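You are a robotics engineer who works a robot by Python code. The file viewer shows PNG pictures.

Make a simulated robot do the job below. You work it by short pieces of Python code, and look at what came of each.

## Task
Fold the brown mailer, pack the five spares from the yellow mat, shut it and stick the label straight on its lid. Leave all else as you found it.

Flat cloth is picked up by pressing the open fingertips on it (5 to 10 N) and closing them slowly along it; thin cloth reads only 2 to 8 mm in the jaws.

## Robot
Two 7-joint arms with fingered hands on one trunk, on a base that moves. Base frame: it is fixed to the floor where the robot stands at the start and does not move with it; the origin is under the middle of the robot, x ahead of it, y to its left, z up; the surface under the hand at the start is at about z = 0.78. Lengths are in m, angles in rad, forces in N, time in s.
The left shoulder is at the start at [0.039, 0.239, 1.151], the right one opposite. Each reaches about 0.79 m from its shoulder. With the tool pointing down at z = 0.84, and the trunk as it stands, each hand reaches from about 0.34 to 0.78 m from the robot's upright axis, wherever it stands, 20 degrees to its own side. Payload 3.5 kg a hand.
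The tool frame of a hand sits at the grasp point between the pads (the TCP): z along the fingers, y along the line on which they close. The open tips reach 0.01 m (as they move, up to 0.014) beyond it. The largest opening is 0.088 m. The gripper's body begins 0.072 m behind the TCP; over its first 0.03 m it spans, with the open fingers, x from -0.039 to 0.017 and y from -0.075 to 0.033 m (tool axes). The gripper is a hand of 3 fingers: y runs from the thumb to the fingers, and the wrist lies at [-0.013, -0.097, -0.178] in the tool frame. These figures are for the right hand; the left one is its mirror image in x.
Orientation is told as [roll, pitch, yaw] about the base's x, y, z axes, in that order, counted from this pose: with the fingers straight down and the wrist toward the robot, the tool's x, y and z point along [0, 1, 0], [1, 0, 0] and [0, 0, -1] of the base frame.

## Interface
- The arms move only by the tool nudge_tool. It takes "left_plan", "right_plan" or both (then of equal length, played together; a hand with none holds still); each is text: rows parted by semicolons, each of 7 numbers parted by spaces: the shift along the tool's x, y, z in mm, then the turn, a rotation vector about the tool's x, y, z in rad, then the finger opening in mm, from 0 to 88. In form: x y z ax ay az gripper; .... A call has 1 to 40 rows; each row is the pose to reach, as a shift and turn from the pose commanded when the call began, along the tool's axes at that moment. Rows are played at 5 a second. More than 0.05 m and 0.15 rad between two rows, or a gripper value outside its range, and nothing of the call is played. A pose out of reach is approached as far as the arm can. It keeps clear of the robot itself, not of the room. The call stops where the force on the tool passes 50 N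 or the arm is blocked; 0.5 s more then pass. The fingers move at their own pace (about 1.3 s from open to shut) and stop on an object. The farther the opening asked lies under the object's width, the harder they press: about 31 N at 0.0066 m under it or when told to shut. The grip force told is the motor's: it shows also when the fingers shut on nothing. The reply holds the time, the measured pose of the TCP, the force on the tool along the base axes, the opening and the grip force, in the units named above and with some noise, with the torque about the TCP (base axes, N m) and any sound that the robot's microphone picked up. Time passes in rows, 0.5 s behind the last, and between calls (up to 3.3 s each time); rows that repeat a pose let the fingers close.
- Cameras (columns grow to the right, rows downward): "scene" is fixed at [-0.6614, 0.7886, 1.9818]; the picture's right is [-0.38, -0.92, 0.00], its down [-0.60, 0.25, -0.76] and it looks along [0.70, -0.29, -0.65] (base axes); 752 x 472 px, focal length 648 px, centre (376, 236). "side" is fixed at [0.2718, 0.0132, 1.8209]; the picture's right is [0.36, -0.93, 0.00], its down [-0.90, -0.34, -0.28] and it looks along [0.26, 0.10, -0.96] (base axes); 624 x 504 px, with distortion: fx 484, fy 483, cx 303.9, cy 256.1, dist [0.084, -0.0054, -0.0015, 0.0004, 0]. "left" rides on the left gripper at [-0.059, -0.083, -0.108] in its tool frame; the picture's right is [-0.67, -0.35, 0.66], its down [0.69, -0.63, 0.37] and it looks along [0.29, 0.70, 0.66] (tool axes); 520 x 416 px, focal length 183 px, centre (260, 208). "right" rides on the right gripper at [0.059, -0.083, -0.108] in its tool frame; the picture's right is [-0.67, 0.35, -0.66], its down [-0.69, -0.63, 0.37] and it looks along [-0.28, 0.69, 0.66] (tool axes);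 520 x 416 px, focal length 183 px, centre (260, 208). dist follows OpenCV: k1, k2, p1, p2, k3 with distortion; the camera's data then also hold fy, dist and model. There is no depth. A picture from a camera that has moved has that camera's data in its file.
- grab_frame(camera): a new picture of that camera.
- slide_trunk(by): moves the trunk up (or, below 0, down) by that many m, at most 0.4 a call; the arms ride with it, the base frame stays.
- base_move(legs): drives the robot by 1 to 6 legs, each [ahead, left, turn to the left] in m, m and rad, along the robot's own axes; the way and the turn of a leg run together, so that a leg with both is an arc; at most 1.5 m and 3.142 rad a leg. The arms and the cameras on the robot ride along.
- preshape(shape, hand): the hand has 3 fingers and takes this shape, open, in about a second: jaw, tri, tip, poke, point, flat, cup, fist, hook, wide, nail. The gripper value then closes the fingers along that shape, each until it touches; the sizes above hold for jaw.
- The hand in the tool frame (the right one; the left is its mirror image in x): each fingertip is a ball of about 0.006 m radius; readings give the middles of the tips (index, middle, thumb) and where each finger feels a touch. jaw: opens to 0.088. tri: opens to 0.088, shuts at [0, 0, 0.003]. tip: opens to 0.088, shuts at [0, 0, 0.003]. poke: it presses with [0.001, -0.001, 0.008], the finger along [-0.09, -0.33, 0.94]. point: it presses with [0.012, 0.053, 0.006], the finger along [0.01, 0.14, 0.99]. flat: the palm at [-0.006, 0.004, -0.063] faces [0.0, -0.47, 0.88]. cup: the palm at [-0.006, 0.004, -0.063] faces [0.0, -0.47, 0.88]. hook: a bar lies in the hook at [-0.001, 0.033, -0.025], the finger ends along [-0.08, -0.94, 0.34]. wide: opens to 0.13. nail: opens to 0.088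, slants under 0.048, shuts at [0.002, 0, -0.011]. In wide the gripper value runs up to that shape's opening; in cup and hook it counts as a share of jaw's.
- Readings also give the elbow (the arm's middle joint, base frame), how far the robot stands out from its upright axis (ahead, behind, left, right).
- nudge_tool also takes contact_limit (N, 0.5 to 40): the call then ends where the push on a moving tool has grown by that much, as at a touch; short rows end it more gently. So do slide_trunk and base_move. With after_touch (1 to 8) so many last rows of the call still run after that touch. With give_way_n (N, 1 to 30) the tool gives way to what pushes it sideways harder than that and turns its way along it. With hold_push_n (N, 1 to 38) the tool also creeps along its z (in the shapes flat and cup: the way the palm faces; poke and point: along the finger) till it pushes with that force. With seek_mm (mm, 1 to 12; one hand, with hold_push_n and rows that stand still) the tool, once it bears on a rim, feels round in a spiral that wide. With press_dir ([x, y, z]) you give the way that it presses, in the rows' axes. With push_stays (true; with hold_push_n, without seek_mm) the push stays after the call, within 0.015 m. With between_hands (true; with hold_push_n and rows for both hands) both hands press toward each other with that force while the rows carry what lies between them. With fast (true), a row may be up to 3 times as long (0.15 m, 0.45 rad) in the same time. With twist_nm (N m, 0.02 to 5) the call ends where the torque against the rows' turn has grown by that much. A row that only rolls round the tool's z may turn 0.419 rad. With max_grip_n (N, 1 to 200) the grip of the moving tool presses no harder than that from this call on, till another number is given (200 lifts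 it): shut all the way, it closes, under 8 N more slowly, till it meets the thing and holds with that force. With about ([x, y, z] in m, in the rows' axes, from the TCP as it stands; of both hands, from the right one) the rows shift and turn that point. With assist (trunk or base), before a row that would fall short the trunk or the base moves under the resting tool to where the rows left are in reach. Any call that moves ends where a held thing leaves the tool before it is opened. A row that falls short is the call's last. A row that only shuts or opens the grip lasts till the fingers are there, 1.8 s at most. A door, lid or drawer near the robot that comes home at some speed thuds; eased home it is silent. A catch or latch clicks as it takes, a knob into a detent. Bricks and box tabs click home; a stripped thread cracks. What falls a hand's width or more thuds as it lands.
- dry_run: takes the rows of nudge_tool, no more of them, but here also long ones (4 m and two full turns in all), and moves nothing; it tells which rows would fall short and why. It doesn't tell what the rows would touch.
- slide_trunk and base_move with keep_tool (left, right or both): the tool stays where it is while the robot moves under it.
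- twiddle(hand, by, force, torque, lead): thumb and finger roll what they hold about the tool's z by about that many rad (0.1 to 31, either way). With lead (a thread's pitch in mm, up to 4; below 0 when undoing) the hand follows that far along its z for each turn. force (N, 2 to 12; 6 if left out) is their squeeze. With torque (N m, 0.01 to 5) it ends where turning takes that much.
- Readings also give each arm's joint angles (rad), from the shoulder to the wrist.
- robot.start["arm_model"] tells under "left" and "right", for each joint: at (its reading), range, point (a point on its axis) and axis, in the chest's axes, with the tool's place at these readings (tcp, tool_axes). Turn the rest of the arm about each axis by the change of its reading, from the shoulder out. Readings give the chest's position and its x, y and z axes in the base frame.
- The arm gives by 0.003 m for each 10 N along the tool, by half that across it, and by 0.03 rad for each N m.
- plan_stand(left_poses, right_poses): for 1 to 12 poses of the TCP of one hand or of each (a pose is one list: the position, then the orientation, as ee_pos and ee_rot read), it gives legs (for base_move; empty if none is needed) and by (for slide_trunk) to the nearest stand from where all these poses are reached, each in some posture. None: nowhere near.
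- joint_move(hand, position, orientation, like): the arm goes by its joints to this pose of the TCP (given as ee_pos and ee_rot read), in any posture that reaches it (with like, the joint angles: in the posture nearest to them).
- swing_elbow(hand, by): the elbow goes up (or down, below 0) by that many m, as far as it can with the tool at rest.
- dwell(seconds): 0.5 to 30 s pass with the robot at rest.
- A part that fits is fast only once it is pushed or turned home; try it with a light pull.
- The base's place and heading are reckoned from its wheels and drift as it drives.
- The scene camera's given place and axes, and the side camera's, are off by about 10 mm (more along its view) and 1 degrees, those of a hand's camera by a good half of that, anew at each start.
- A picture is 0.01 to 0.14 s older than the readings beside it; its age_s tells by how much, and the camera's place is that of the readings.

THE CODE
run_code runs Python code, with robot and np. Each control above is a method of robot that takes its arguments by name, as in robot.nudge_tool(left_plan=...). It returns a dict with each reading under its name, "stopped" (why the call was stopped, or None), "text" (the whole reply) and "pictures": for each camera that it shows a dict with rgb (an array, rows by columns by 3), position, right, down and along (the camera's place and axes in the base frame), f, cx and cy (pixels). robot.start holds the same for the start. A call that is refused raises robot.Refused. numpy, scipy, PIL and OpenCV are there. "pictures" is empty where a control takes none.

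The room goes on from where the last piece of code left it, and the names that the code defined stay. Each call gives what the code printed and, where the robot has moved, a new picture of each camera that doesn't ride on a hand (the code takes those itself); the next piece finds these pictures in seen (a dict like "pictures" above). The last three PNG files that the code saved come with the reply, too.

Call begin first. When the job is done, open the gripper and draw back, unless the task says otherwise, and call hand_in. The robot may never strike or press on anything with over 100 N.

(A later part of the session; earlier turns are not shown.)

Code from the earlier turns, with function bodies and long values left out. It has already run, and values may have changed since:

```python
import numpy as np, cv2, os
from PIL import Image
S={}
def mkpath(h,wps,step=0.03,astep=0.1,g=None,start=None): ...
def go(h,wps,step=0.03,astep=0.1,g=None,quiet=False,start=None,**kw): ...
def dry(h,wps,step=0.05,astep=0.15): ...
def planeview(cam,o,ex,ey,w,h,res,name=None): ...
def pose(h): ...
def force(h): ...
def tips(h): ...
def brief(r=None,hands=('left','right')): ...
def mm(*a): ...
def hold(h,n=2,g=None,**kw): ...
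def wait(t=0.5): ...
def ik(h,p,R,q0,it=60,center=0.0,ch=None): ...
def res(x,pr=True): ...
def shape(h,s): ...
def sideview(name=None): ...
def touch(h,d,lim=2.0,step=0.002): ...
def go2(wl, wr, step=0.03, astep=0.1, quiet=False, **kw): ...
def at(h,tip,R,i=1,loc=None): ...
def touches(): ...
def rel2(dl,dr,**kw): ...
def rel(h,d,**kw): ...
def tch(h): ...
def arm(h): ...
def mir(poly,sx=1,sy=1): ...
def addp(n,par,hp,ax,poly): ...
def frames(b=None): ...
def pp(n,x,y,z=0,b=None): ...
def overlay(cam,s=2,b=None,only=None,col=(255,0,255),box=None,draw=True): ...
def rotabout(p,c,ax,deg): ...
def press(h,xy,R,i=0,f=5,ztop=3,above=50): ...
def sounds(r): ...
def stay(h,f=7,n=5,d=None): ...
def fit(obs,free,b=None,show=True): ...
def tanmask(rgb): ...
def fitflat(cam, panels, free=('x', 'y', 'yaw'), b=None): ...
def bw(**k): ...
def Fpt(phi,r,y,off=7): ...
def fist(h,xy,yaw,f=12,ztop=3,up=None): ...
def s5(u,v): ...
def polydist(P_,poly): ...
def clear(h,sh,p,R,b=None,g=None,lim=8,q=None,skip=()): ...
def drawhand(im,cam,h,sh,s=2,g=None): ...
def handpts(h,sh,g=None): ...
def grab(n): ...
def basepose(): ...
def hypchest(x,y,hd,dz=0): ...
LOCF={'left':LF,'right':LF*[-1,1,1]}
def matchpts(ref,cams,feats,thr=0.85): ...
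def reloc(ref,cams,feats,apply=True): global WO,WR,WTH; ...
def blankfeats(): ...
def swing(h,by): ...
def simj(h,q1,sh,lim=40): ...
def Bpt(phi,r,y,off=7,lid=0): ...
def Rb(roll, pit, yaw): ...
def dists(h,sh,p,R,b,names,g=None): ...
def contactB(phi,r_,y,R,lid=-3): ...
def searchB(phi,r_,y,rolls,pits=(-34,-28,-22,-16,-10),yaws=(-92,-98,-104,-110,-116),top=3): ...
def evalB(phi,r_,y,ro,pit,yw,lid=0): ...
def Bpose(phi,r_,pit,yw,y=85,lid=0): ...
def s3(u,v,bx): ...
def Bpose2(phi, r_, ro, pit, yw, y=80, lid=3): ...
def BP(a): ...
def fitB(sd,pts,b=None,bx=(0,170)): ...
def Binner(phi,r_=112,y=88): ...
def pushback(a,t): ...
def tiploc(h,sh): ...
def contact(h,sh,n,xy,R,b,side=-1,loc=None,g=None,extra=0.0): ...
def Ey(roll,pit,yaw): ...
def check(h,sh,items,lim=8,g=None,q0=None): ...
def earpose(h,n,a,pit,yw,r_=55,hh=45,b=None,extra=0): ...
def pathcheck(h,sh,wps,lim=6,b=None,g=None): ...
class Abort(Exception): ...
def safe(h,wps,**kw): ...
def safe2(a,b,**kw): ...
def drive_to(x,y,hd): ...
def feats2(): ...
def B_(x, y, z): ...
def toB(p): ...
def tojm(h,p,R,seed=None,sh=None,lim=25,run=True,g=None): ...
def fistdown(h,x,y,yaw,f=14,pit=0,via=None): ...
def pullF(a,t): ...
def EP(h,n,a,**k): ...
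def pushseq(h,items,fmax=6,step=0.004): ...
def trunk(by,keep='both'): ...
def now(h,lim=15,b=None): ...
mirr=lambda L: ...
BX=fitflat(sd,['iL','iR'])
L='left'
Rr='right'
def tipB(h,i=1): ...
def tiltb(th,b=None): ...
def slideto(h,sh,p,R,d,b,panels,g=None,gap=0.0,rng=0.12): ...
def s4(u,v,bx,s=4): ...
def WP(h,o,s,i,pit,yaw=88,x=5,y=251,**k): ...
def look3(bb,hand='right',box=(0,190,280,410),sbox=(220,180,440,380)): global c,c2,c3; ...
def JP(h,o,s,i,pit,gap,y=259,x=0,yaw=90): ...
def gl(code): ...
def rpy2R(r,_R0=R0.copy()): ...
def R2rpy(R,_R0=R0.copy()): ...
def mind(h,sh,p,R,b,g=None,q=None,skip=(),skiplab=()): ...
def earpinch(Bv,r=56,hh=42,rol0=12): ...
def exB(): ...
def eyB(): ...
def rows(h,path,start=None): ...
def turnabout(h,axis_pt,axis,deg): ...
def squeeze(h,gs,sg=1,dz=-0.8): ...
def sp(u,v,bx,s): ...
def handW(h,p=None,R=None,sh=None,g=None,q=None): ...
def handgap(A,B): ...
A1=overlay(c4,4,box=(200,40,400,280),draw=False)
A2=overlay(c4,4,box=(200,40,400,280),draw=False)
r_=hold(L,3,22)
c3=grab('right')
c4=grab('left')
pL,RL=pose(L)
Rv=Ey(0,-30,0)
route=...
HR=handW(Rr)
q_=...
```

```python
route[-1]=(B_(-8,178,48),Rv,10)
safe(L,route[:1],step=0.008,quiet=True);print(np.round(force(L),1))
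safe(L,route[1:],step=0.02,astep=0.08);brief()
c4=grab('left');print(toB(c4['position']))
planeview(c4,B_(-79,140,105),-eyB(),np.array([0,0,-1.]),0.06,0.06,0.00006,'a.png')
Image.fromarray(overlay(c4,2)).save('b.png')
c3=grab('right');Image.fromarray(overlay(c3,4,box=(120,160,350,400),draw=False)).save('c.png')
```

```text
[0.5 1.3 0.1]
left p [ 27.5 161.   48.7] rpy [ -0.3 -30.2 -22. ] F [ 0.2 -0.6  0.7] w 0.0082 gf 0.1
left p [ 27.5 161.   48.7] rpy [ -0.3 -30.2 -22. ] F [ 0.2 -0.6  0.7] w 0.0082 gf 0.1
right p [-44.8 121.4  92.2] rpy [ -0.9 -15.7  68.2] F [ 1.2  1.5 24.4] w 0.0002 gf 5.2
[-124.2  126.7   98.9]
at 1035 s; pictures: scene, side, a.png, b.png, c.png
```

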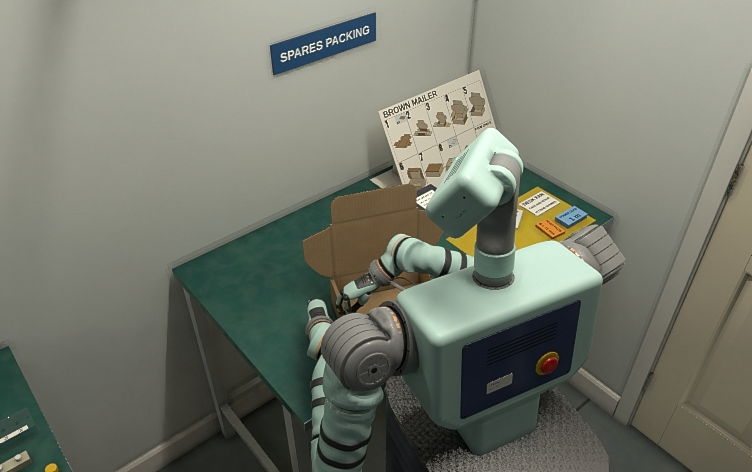

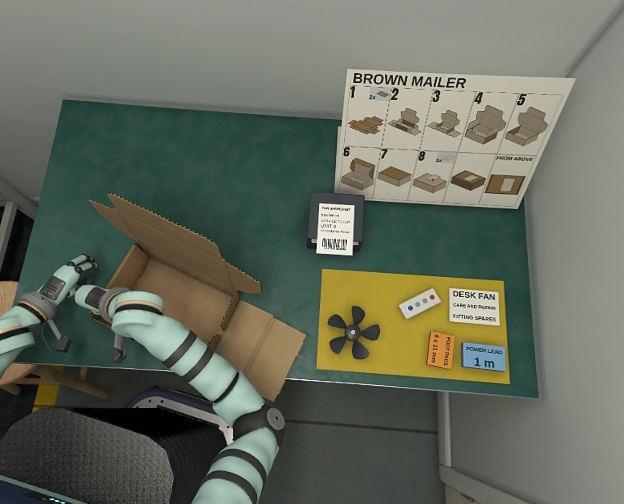

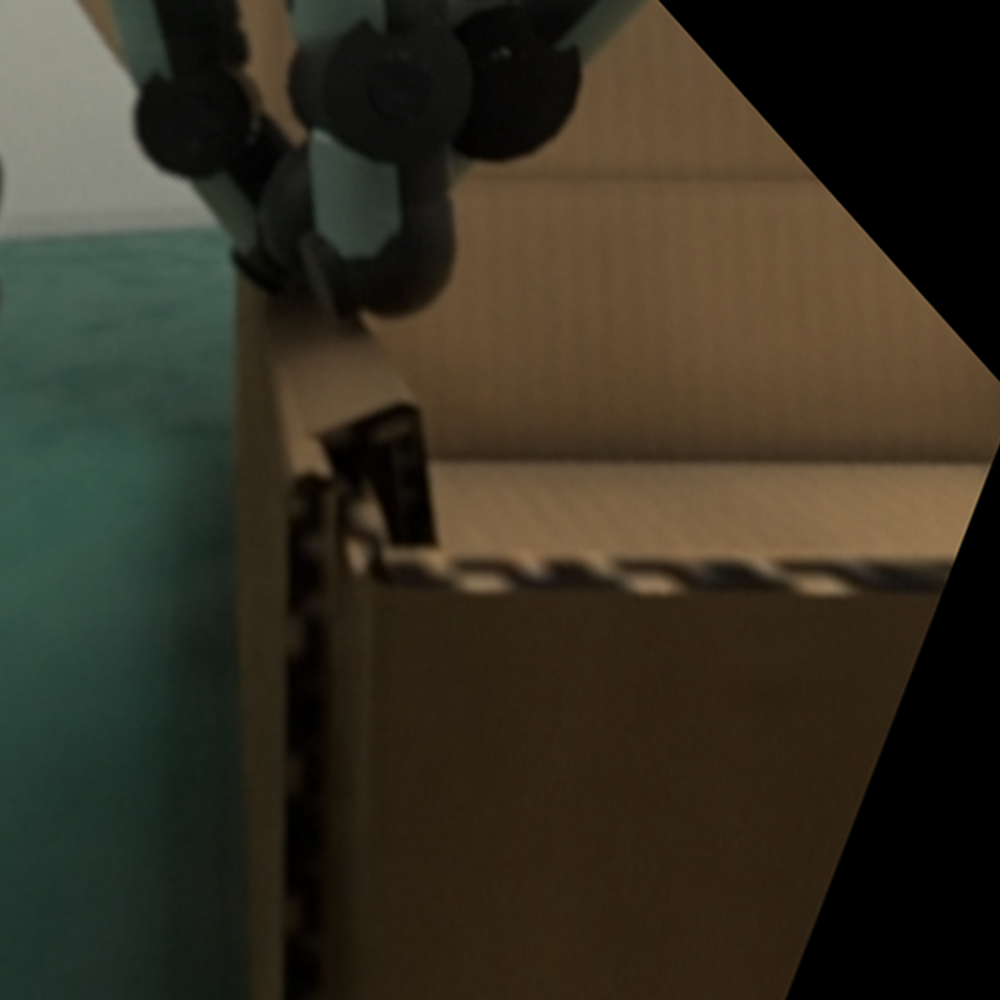

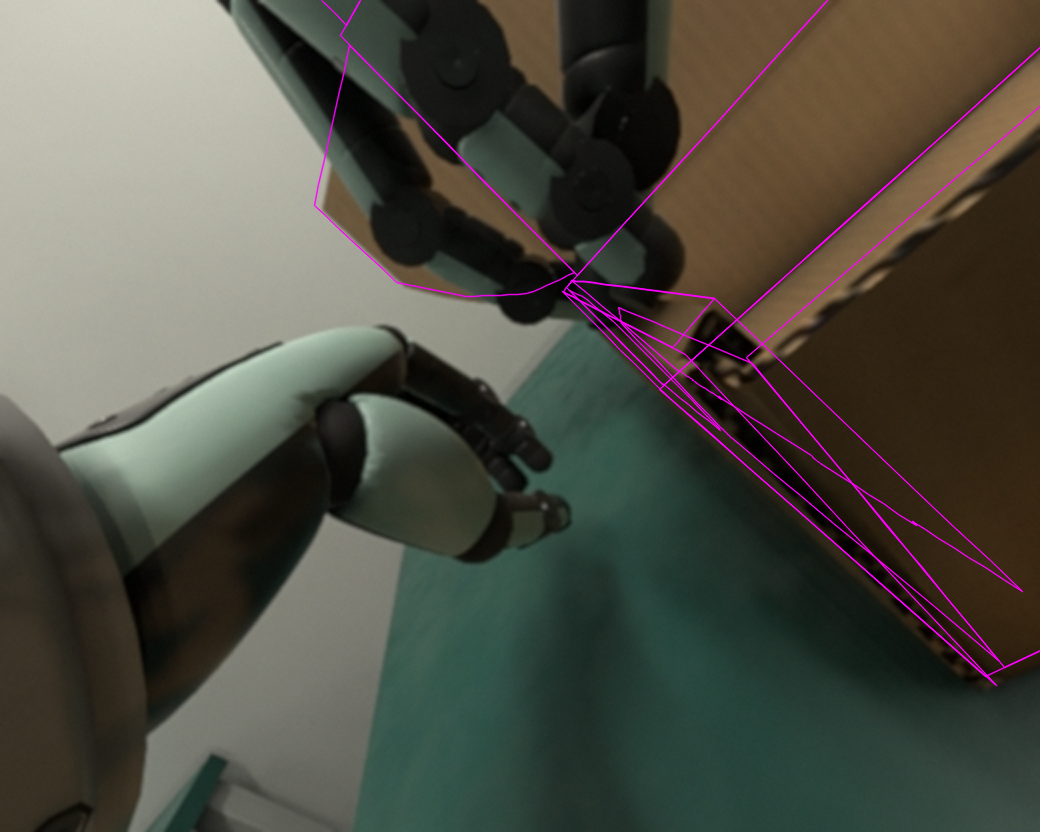

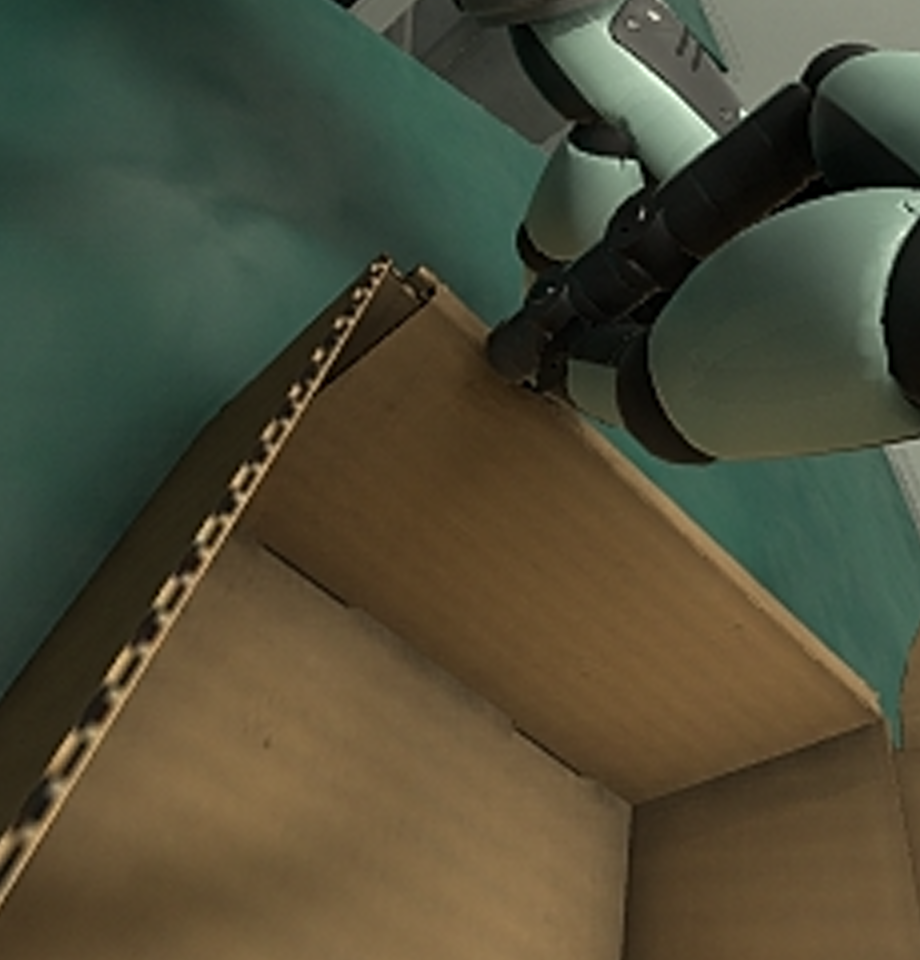

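```python
Rj=Ey(0,-3,-90)
back=[(B_(0,200,80),Ey(0,-25,-25),26),(B_(10,190,110),Ey(0,-10,-80),26),(B_(6,117,100),Rj,26)]
print(dry(L,back)[:30])
safe(L,back,step=0.02,astep=0.08);safe(L,[(B_(2,116.5,23),Rj,26)],step=0.008,contact_limit=4);arm(L)
for y_,g_ in [(117,14),(118,0)]:
    r_=go(L,[(B_(2,y_,23),Rj,g_)],step=0.002,quiet=True,max_grip_n=8);r2=hold(L,2,g_)
    print(g_,np.round(force(L),1),S['left_gripper_width'],S['left_grasp_force'],toB(tips(L))[1:].ravel(),bool(r_['stopped']),bool(r2['stopped']))
rel(Rr,mm(0,0,11),step=0.003);print(toB(tips(Rr)))
c3=grab('right');Image.fromarray(overlay(c3,4,box=(120,160,350,400),draw=False)).save('c.png')
```

```text
every row is in reach
left fin
left p [ 17.3  97.5 100. ] rpy [   0.1   -2.9 -112.3] F [-0.6 -0.6 -0.3] w 0.0236 gf 0.1
left p [ 11.5 101.5  22.3] rpy [   0.1   -2.9 -112.3] F [-0.7 -0.6 -0.1] w 0.0236 gf 0.1
left q [0.813, 0.826, -0.902, 1.646, 1.99, -1.272, -0.691] elbow [-94. 434. 235.] wrist [ 60. 194. 198.]
14 [-0. -1.  0.] 0.0129 1.2 [ 11.3 105.2  21.8   2.2 128.5  20.9] False False
0 [1.  2.2 0.6] 0.01 7.4 [ 10.8 106.9  22.2   1.6 126.3  21.3] False False
right p [-43.7 121.4  92. ] rpy [ -0.2 -15.1  67.9] F [-0.3  0.2  2.3] w 0.0002 gf 4.9
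[[-62.5 112.   89.5]
 [-48.1 118.2  87.9]
 [-55.2 115.4  90.7]]
at 1047 s; pictures: scene, side, c.png
```

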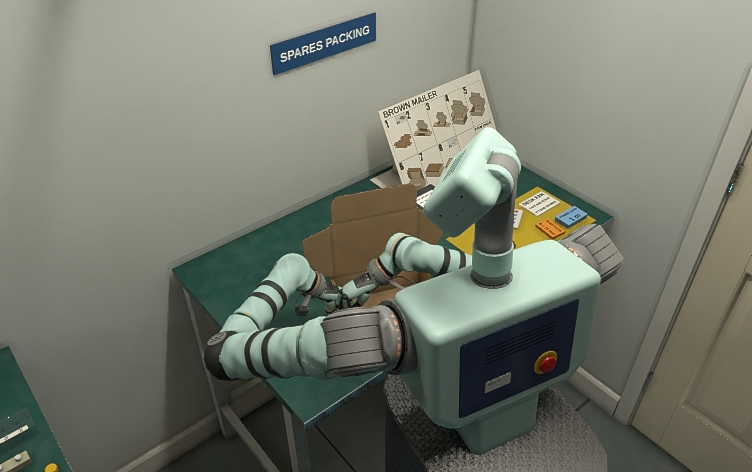

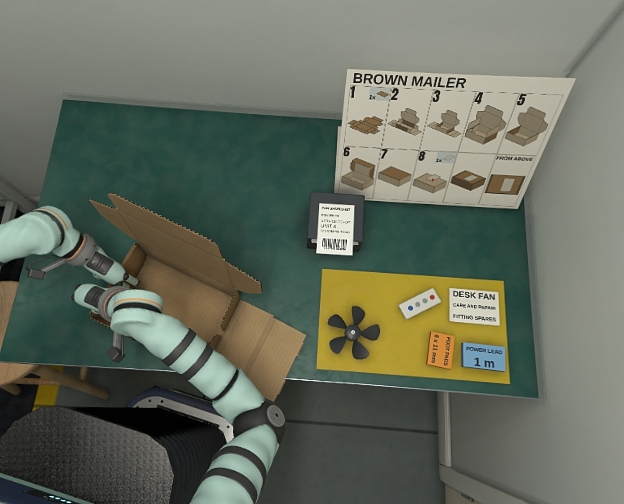

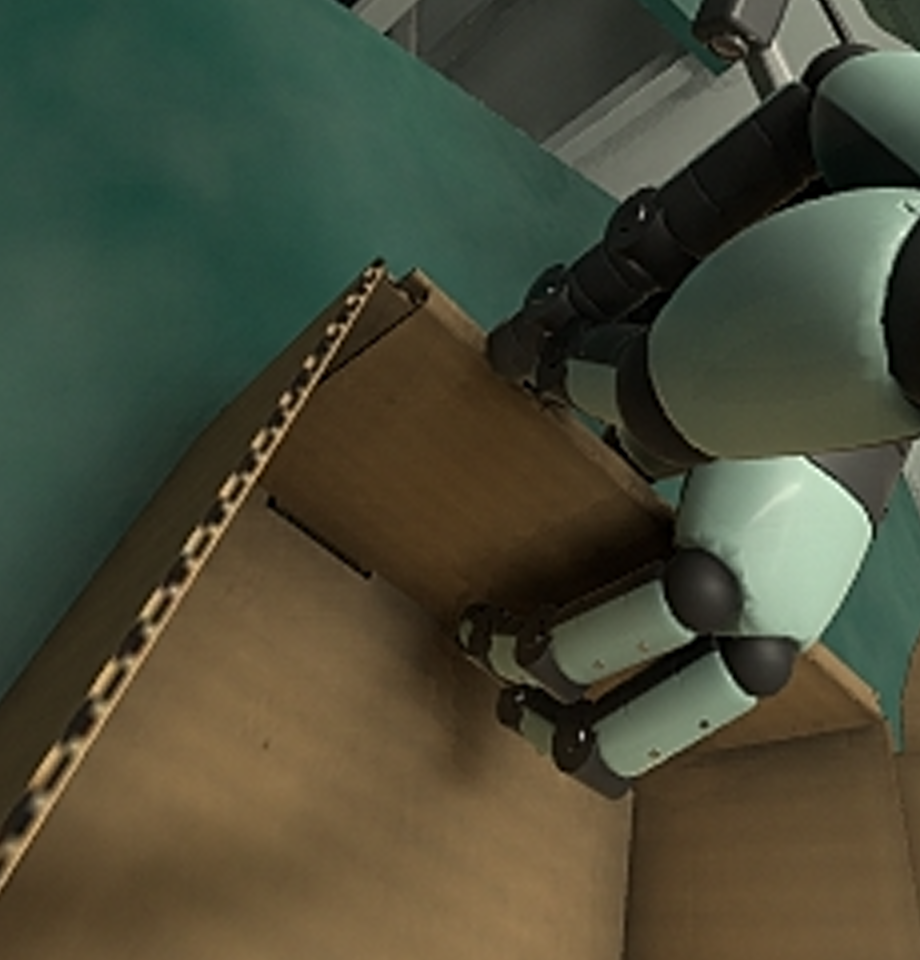

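```python
rel(Rr,mm(0,0,6),step=0.003,quiet=True);rel(Rr,-eyB()*0.0045,step=0.003,quiet=True);wait(0.5)
r_=touch(Rr,mm(0,0,-10),2,0.001);print(toB(tips(Rr)),tch(Rr))
c4=grab('left');ims=[overlay(c4,3,box=(220,40,400,260),draw=False)]
def press(h,f,n=8,d=(0,0,-1.),**kw): return hold(h,n,hold_push_n=f,press_dir=[float(x) for x in pose(h)[1].T@np.array(d,float)],**kw)
for f_ in (12,22,32):
    r_=press(Rr,f_);print(f_,np.round(force(Rr),1),np.round(force(L),1),toB(tips(Rr))[1],tch(Rr),r_['stopped'])
    c4=grab('left');ims.append(overlay(c4,3,box=(220,40,400,260),draw=False))
    if r_['stopped'] or toB(tips(Rr))[1][2]<83: break
Image.fromarray(np.hstack(ims)).save('b.png')
c3=grab('right');Image.fromarray(overlay(c3,4,box=(120,160,350,400),draw=False)).save('c.png')
```

```text
[[-62.8 109.5  90.2]
 [-47.9 115.4  89.4]
 [-55.4 111.4  92.9]] None
12 [ 1.6  2.4 11.8] [ 0.7 -0.7  0.8] [-47.2 114.8  87.9] [None, [-0.0089, 0.0011, 0.0084], None] None
   >> heard: click, click
22 [ 1.8  0.5 19.6] [ 0.4 -0.2  0.3] [-47.5 115.8  89.2] [None, [-0.0073, 0.0019, 0.0072], None] None
32 [ 3.9  2.7 31.7] [ 1.7  0.3 -0.8] [-47.7 115.9  89.2] [None, [-0.0083, 0.0013, 0.0074], None] None
at 1058 s; pictures: scene, side, c.png
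```

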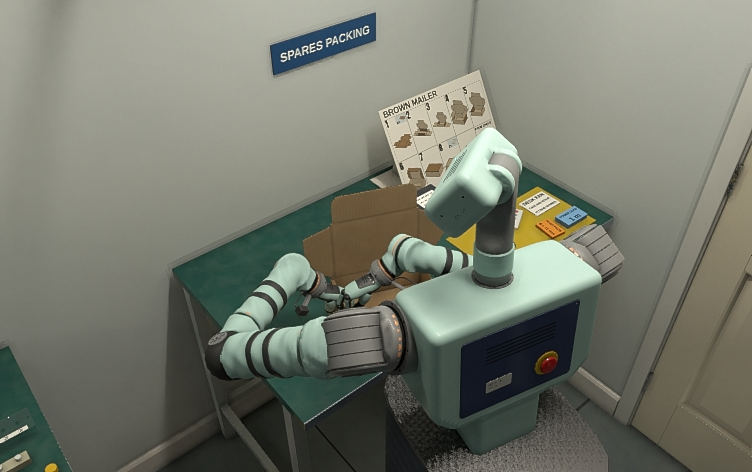

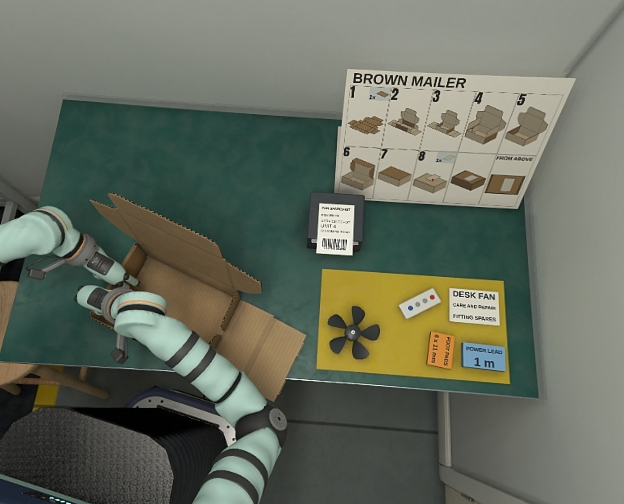

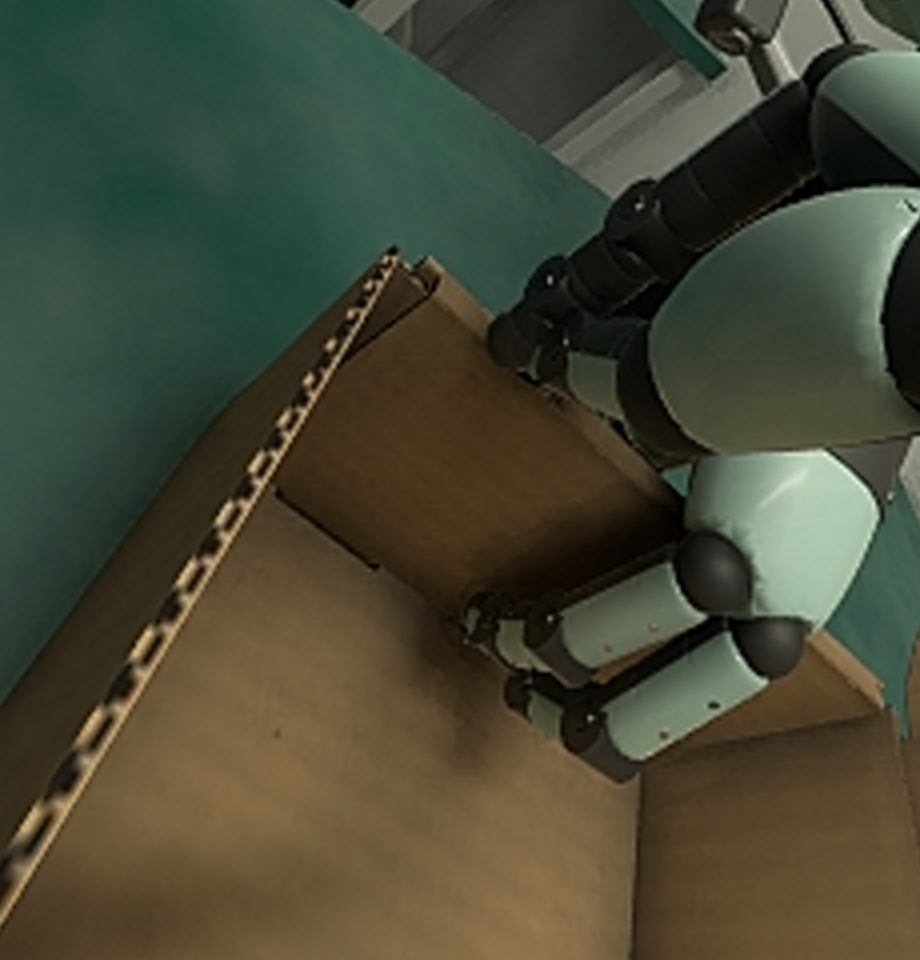

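```python
wait(4)
rel(Rr,mm(0,0,30),step=0.004)
hold(L,3,30);wait(1.5);print(tch(L),np.round(force(L),1))
c3=grab('right');Image.fromarray(overlay(c3,4,box=(120,160,350,400),draw=False)).save('c.png')
c4=grab('left');Image.fromarray(overlay(c4,3,box=(150,0,420,330),draw=False)).save('b.png')
```

```text
right p [-43.8 117.3 105.6] rpy [ -0.1 -15.1  67.8] F [ 0.4 -0.5  0.2] w 0.0002 gf 14.6
None [-0.2 -0.9 -0.2]
at 1070 s; pictures: scene, side, c.png, b.png
```

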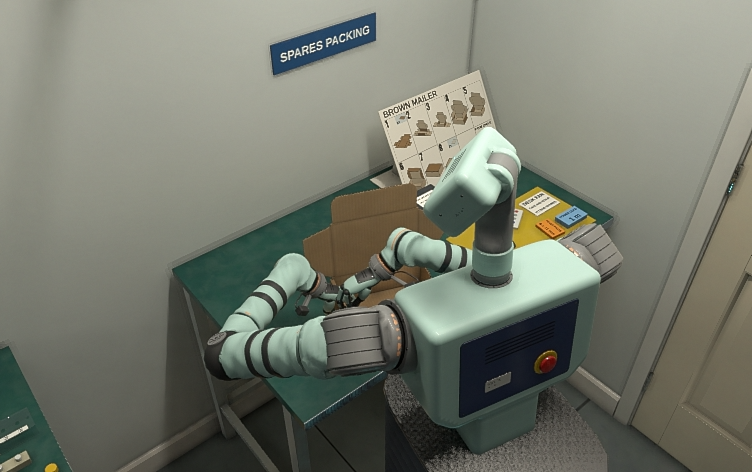

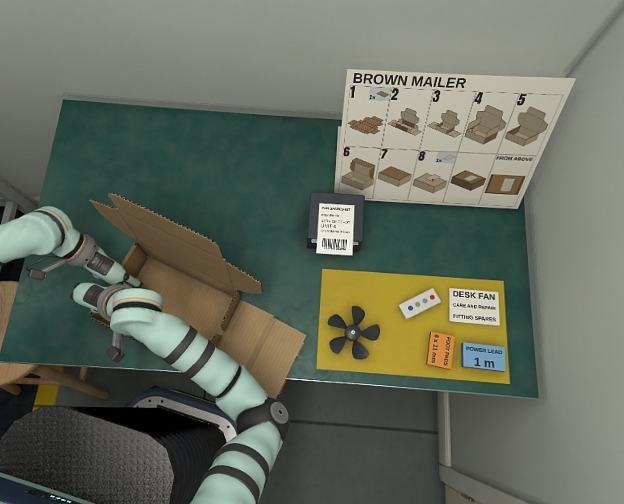

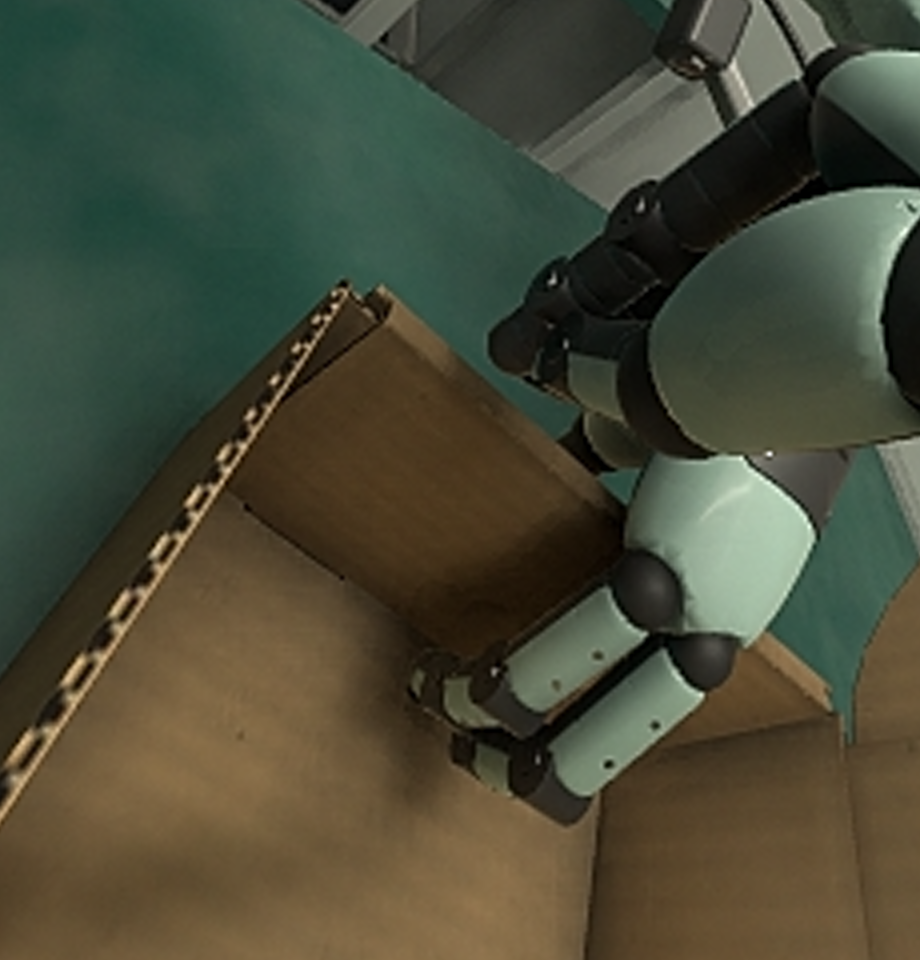

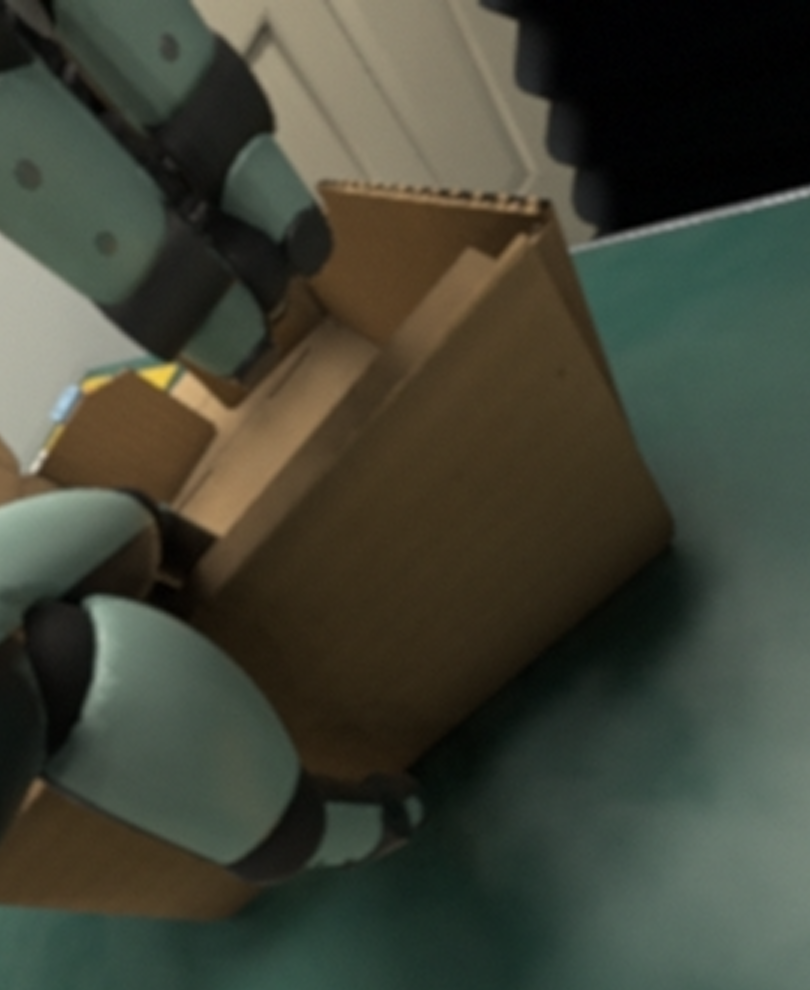

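```python
BX.update(oL=90,sL=88,iL=92)
route=[(pose(Rr)[0]+mm(0,0,25)-eyB()*0.03,None),(B_(-50,-120,150),Ey(0,-15,88)),(B_(-60,-300,90),Ey(0,-20,88))]
print(pathcheck(Rr,'jaw',route,lim=8,g=0),dry(Rr,route)[:30])
safe(Rr,route,step=0.025,astep=0.08);shape(Rr,'flat');arm(Rr)
pL,RL=pose(L)
route=[(pL+mm(0,0,90),RL),(B_(5,50,130),Ey(0,10,-60))]
print(dry(L,route)[:30]);safe(L,route,step=0.015,astep=0.08);shape(L,'fist');arm(L)
print(clear(L,'fist',B_(5,30,-6),Ey(0,10,-60),lim=20))
look3(BX,hand='left',box=(20,170,340,430))
```

```text
0 every row is in reach
right fi
right p [-205.  -262.    90.5] rpy [ -0.1 -20.1  65.3] F [ 0.1 -0.1  0.8] w 0.0002 gf 15.3
right q [-0.197, 1.035, 0.11, 2.056, 2.344, -1.395, -0.862] elbow [-547. -402.  231.] wrist [-260. -408.  226.]
every row is in reach
left fin
left p [ -9.5  37.8 129.4] rpy [ -0.   10.1 -82.4] F [-0.1  1.2 -0.8] w 0.0298 gf 0.1
left q [1.206, 0.833, -1.098, 1.969, 1.646, -1.365, 0.531] elbow [-37. 388. 318.] wrist [ -9. 102. 325.]
thumb2~base:-3 thumb2~table:0 middle0~base:2 middle1~base:2 index0~base:5 index1~base:5 middle0~table:5 middle1~table:5 thumb1~base:5 index0~table:8 index1~table:8 thumb1~table:8 middle2~base:11 index2~base:13 middle2~table:14 index2~table:16
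at 1082 s; pictures: scene, side, a.png, b.png, c.png
```

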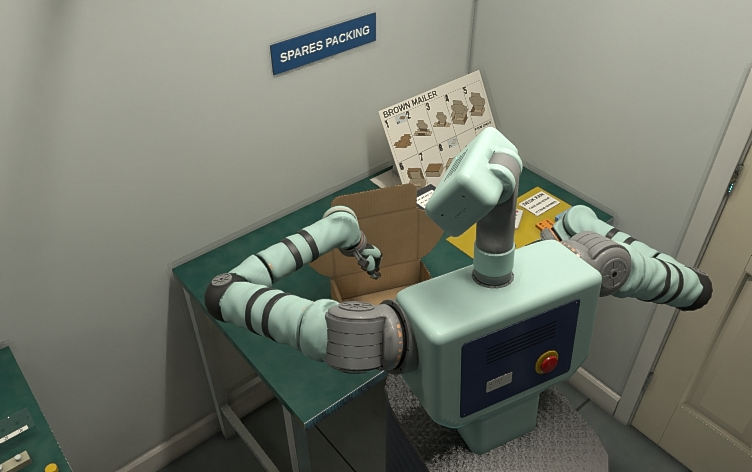

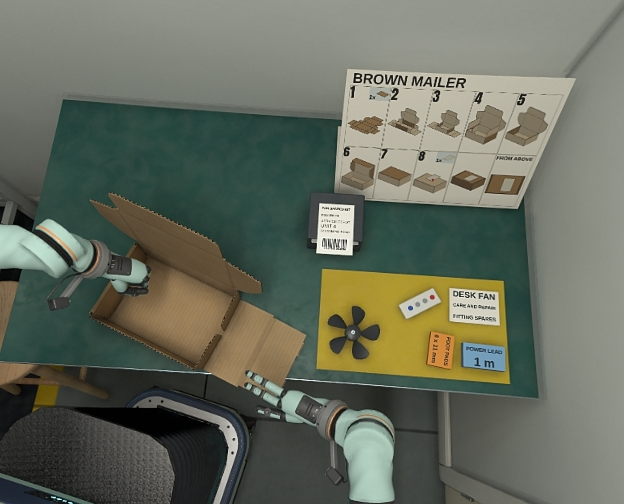

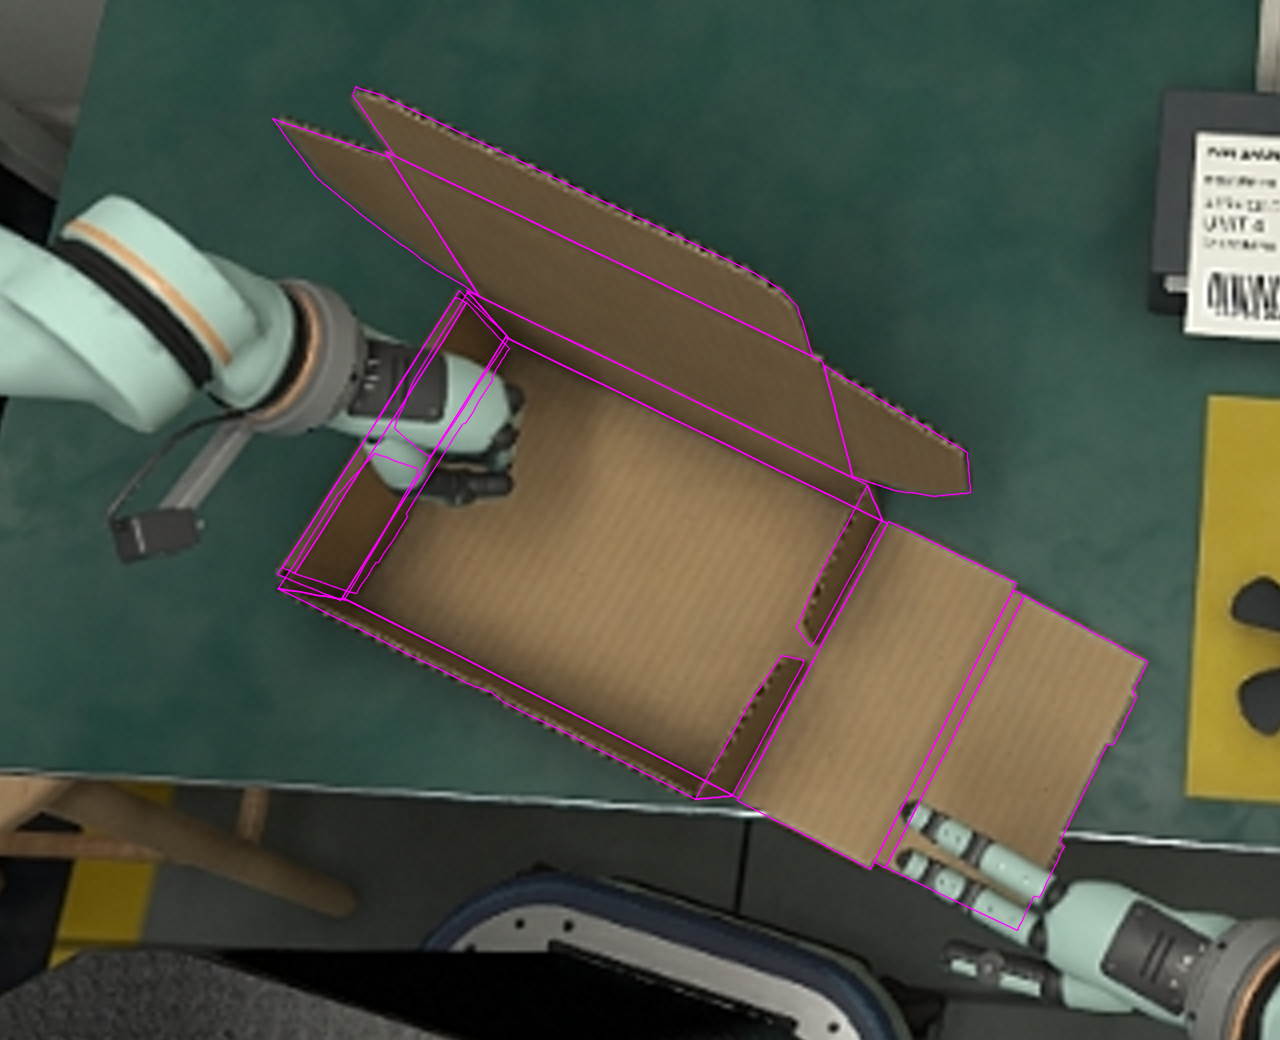

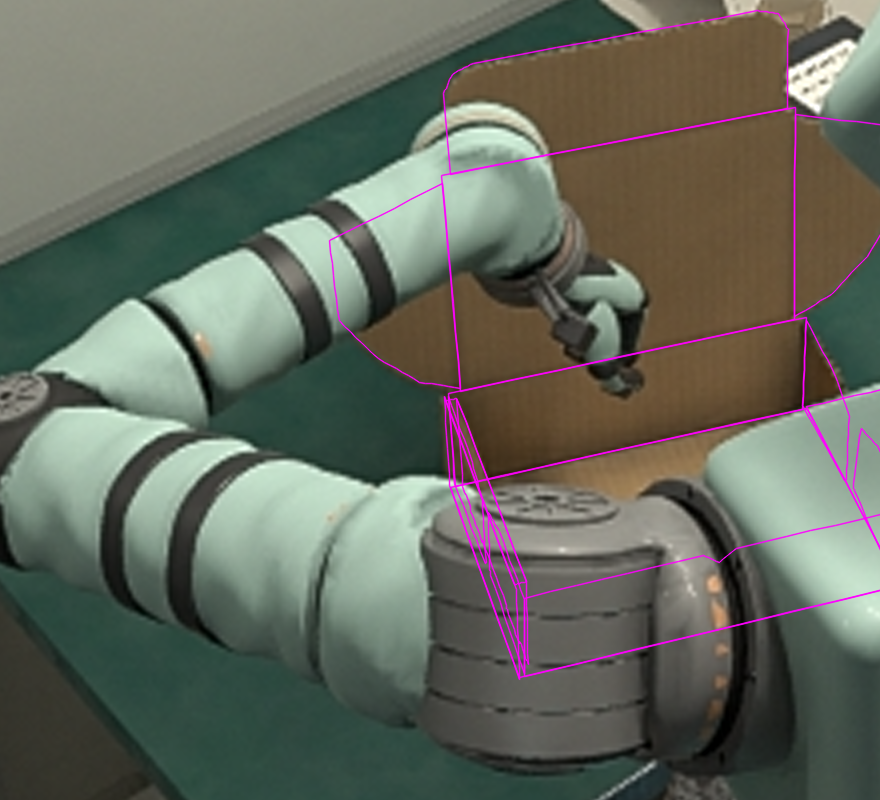

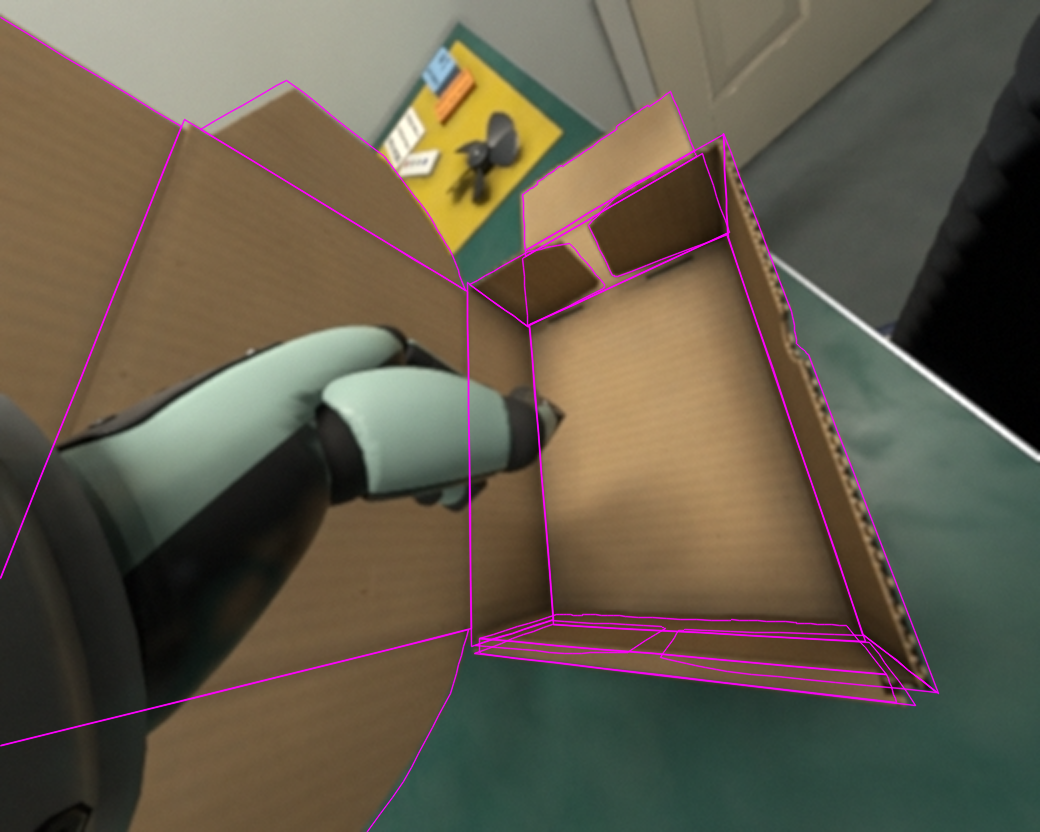

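```python
fistdown(L,5,25,-60,f=15,pit=10,via=[(B_(5,25,110),Ey(0,10,-60))])
Rl=Ey(0,-24,88);A=lambda x,y,z,R=Rl: at(Rr,B_(x,y,z),R,loc=LOCF[Rr])
ent=[A(-60,-312,60),A(-60,-312,-22),A(-58,-262,-22),A(-57,-254,-6),A(-55,-248,12)]
SEQR=[(14,2,2,-24,88,-25,246),(25,6,6,-24,88,0),(40,8,8,-24,88,5),(55,8,8,-22,88,5),(70,8,8,-20,88,5),(88,8,8,-18,88,5),(90,25,15,-14,88,3),(90,40,25,-8,88,3),(90,55,35,0,88,3),(90,68,42,10,88,3),(90,80,50,22,88,3)]
itsR=[(a[:3],)+WP(Rr,*a) for a in SEQR]
check(Rr,'flat',[('e',w_,BX) for w_ in ent]+itsR,lim=10)
HL=handW(L);print([handgap(handW(Rr,*w_),HL)[0] for t_,w_,b_ in itsR])
print(dry(Rr,ent+[w_ for t_,w_,b_ in itsR])[:200])
```

```text
left holds [-1.2  6.2 16.4] [ 3.7 24.8 -5.8]
e [-0.19  0.78  0.24  1.63  2.47 -1.84 -1.06] 0.0 
e [-0.08  0.63  0.21  1.35  2.34 -1.92 -1.23] 0.0 
e [-0.1   0.57  0.15  1.48  2.24 -1.8  -1.19] 0.0 middle1~iR:2 middle0~iR:4 middle2~iR:7 index1~iR:8 index2~iR:9
e [-0.11  0.6   0.13  1.56  2.24 -1.76 -1.15] 0.0 index1~iR:-7 index2~iR:-7 middle1~iR:-7 middle2~iR:-7 middle0~iR:2 index0~iR:3
e [-0.13  0.63  0.12  1.63  2.25 -1.73 -1.1 ] 0.0 index2~iR:4 middle2~iR:4 index1~iR:9
(14, 2, 2) [-0.03  0.64  0.12  1.57  2.26 -1.76 -1.06] 0.0 middle0~iR:0 middle1~iR:0 middle2~iR:4 index0~iR:6 index1~iR:6 index2~iR:7
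(25, 6, 6) [ 0.03  0.69  0.11  1.62  2.29 -1.75 -0.95] 0.0 middle2~iR:0 middle1~iR:1 index1~iR:6 index2~iR:6 middle0~iR:6
(40, 8, 8) [ 0.05  0.73  0.08  1.73  2.28 -1.69 -0.85] 0.0 middle2~iR:0 middle1~iR:6 index2~iR:8
(55, 8, 8) [ 0.07  0.78  0.03  1.85  2.22 -1.59 -0.75] 0.0 middle2~iR:0 index2~iR:9 middle1~iR:9
(70, 8, 8) [ 0.13  0.82 -0.05  1.94  2.14 -1.5  -0.65] 0.0 middle2~iR:0 index2~iR:9
(88, 8, 8) [ 0.21  0.85 -0.18  2.01  2.02 -1.39 -0.54] 0.0 middle2~iR:0 index2~iR:9
(90, 25, 15) [ 0.3   0.9  -0.31  2.05  1.91 -1.32 -0.43] 0.0 middle2~iR:0 index2~iR:8
(90, 40, 25) [ 0.42  0.95 -0.47  2.07  1.81 -1.28 -0.3 ] 0.0 middle2~iR:0 index2~iR:6
(90, 55, 35) [ 0.58  1.01 -0.66  2.08  1.72 -1.28 -0.14] 0.0 middle2~iR:0 index2~iR:4
(90, 68, 42) [ 0.79  1.04 -0.88  2.09  1.68 -1.35  0.06] 0.0 middle2~iR:0 index2~iR:3
(90, 80, 50) [ 1.05  1.03 -1.13  2.07  1.71 -1.46  0.26] 0.0 middle2~iR:0 index2~iR:1 index1~iR:8 middle1~iR:9 thumb2~iR:10 thumb2~sR:10
[226, 212, 193, 173, 149, 116, 93, 72, 56, 49, 51]
every row is in reach
right fingertips at the last pose, as now bent (base frame): [[0.331, 0.256, 0.846], [0.351, 0.26, 0.839], [0.304, 0.236, 0.877]]
at 1091 s; pictures: scene, side
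```

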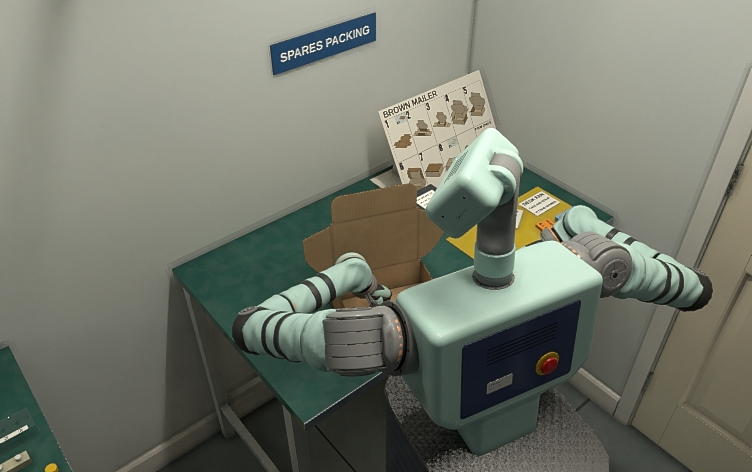

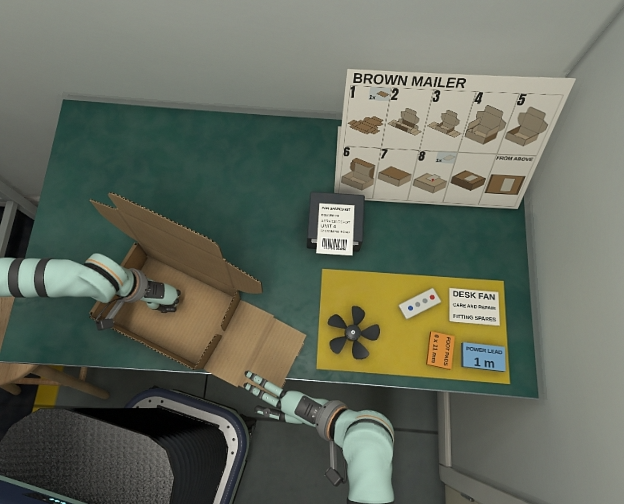

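```python
safe(Rr,ent[:2],step=0.015,astep=0.06)
pushseq(Rr,[('e',w_) for w_ in ent[2:]]+[(t_,w_) for t_,w_,b_ in itsR[:2]],fmax=5,step=0.005)
look3(itsR[1][2],hand='left',box=(60,200,380,460))
```

```text
right p [-248.5 -338.7  -73.7] rpy [ -0.1 -23.9  65.7] F [-0.3  0.3  0.2] w 0.0804 gf 0.1
e [-0.4 -0.5 -0.2] [-0.8  4.  15.2] None
e [-0.8 -0.3  0.1] [-1.8  2.6 14.9] [None, [-0.0107, 0.0699, -0.0444], None]
e [ 0.3 -0.3  0.5] [-2.   4.6 15.3] [[0.0101, 0.0648, -0.0444], None, None]
(14, 2, 2) [-0.  -1.1  0. ] [-1.   4.8 14.8] [[0.0096, 0.072, -0.0381], None, None]
(25, 6, 6) [-0.4 -0.3 -1.4] [-1.3  3.  15. ] [None, [-0.0045, 0.0943, -0.0145], None]
at 1105 s; pictures: scene, side, a.png, b.png, c.png
```

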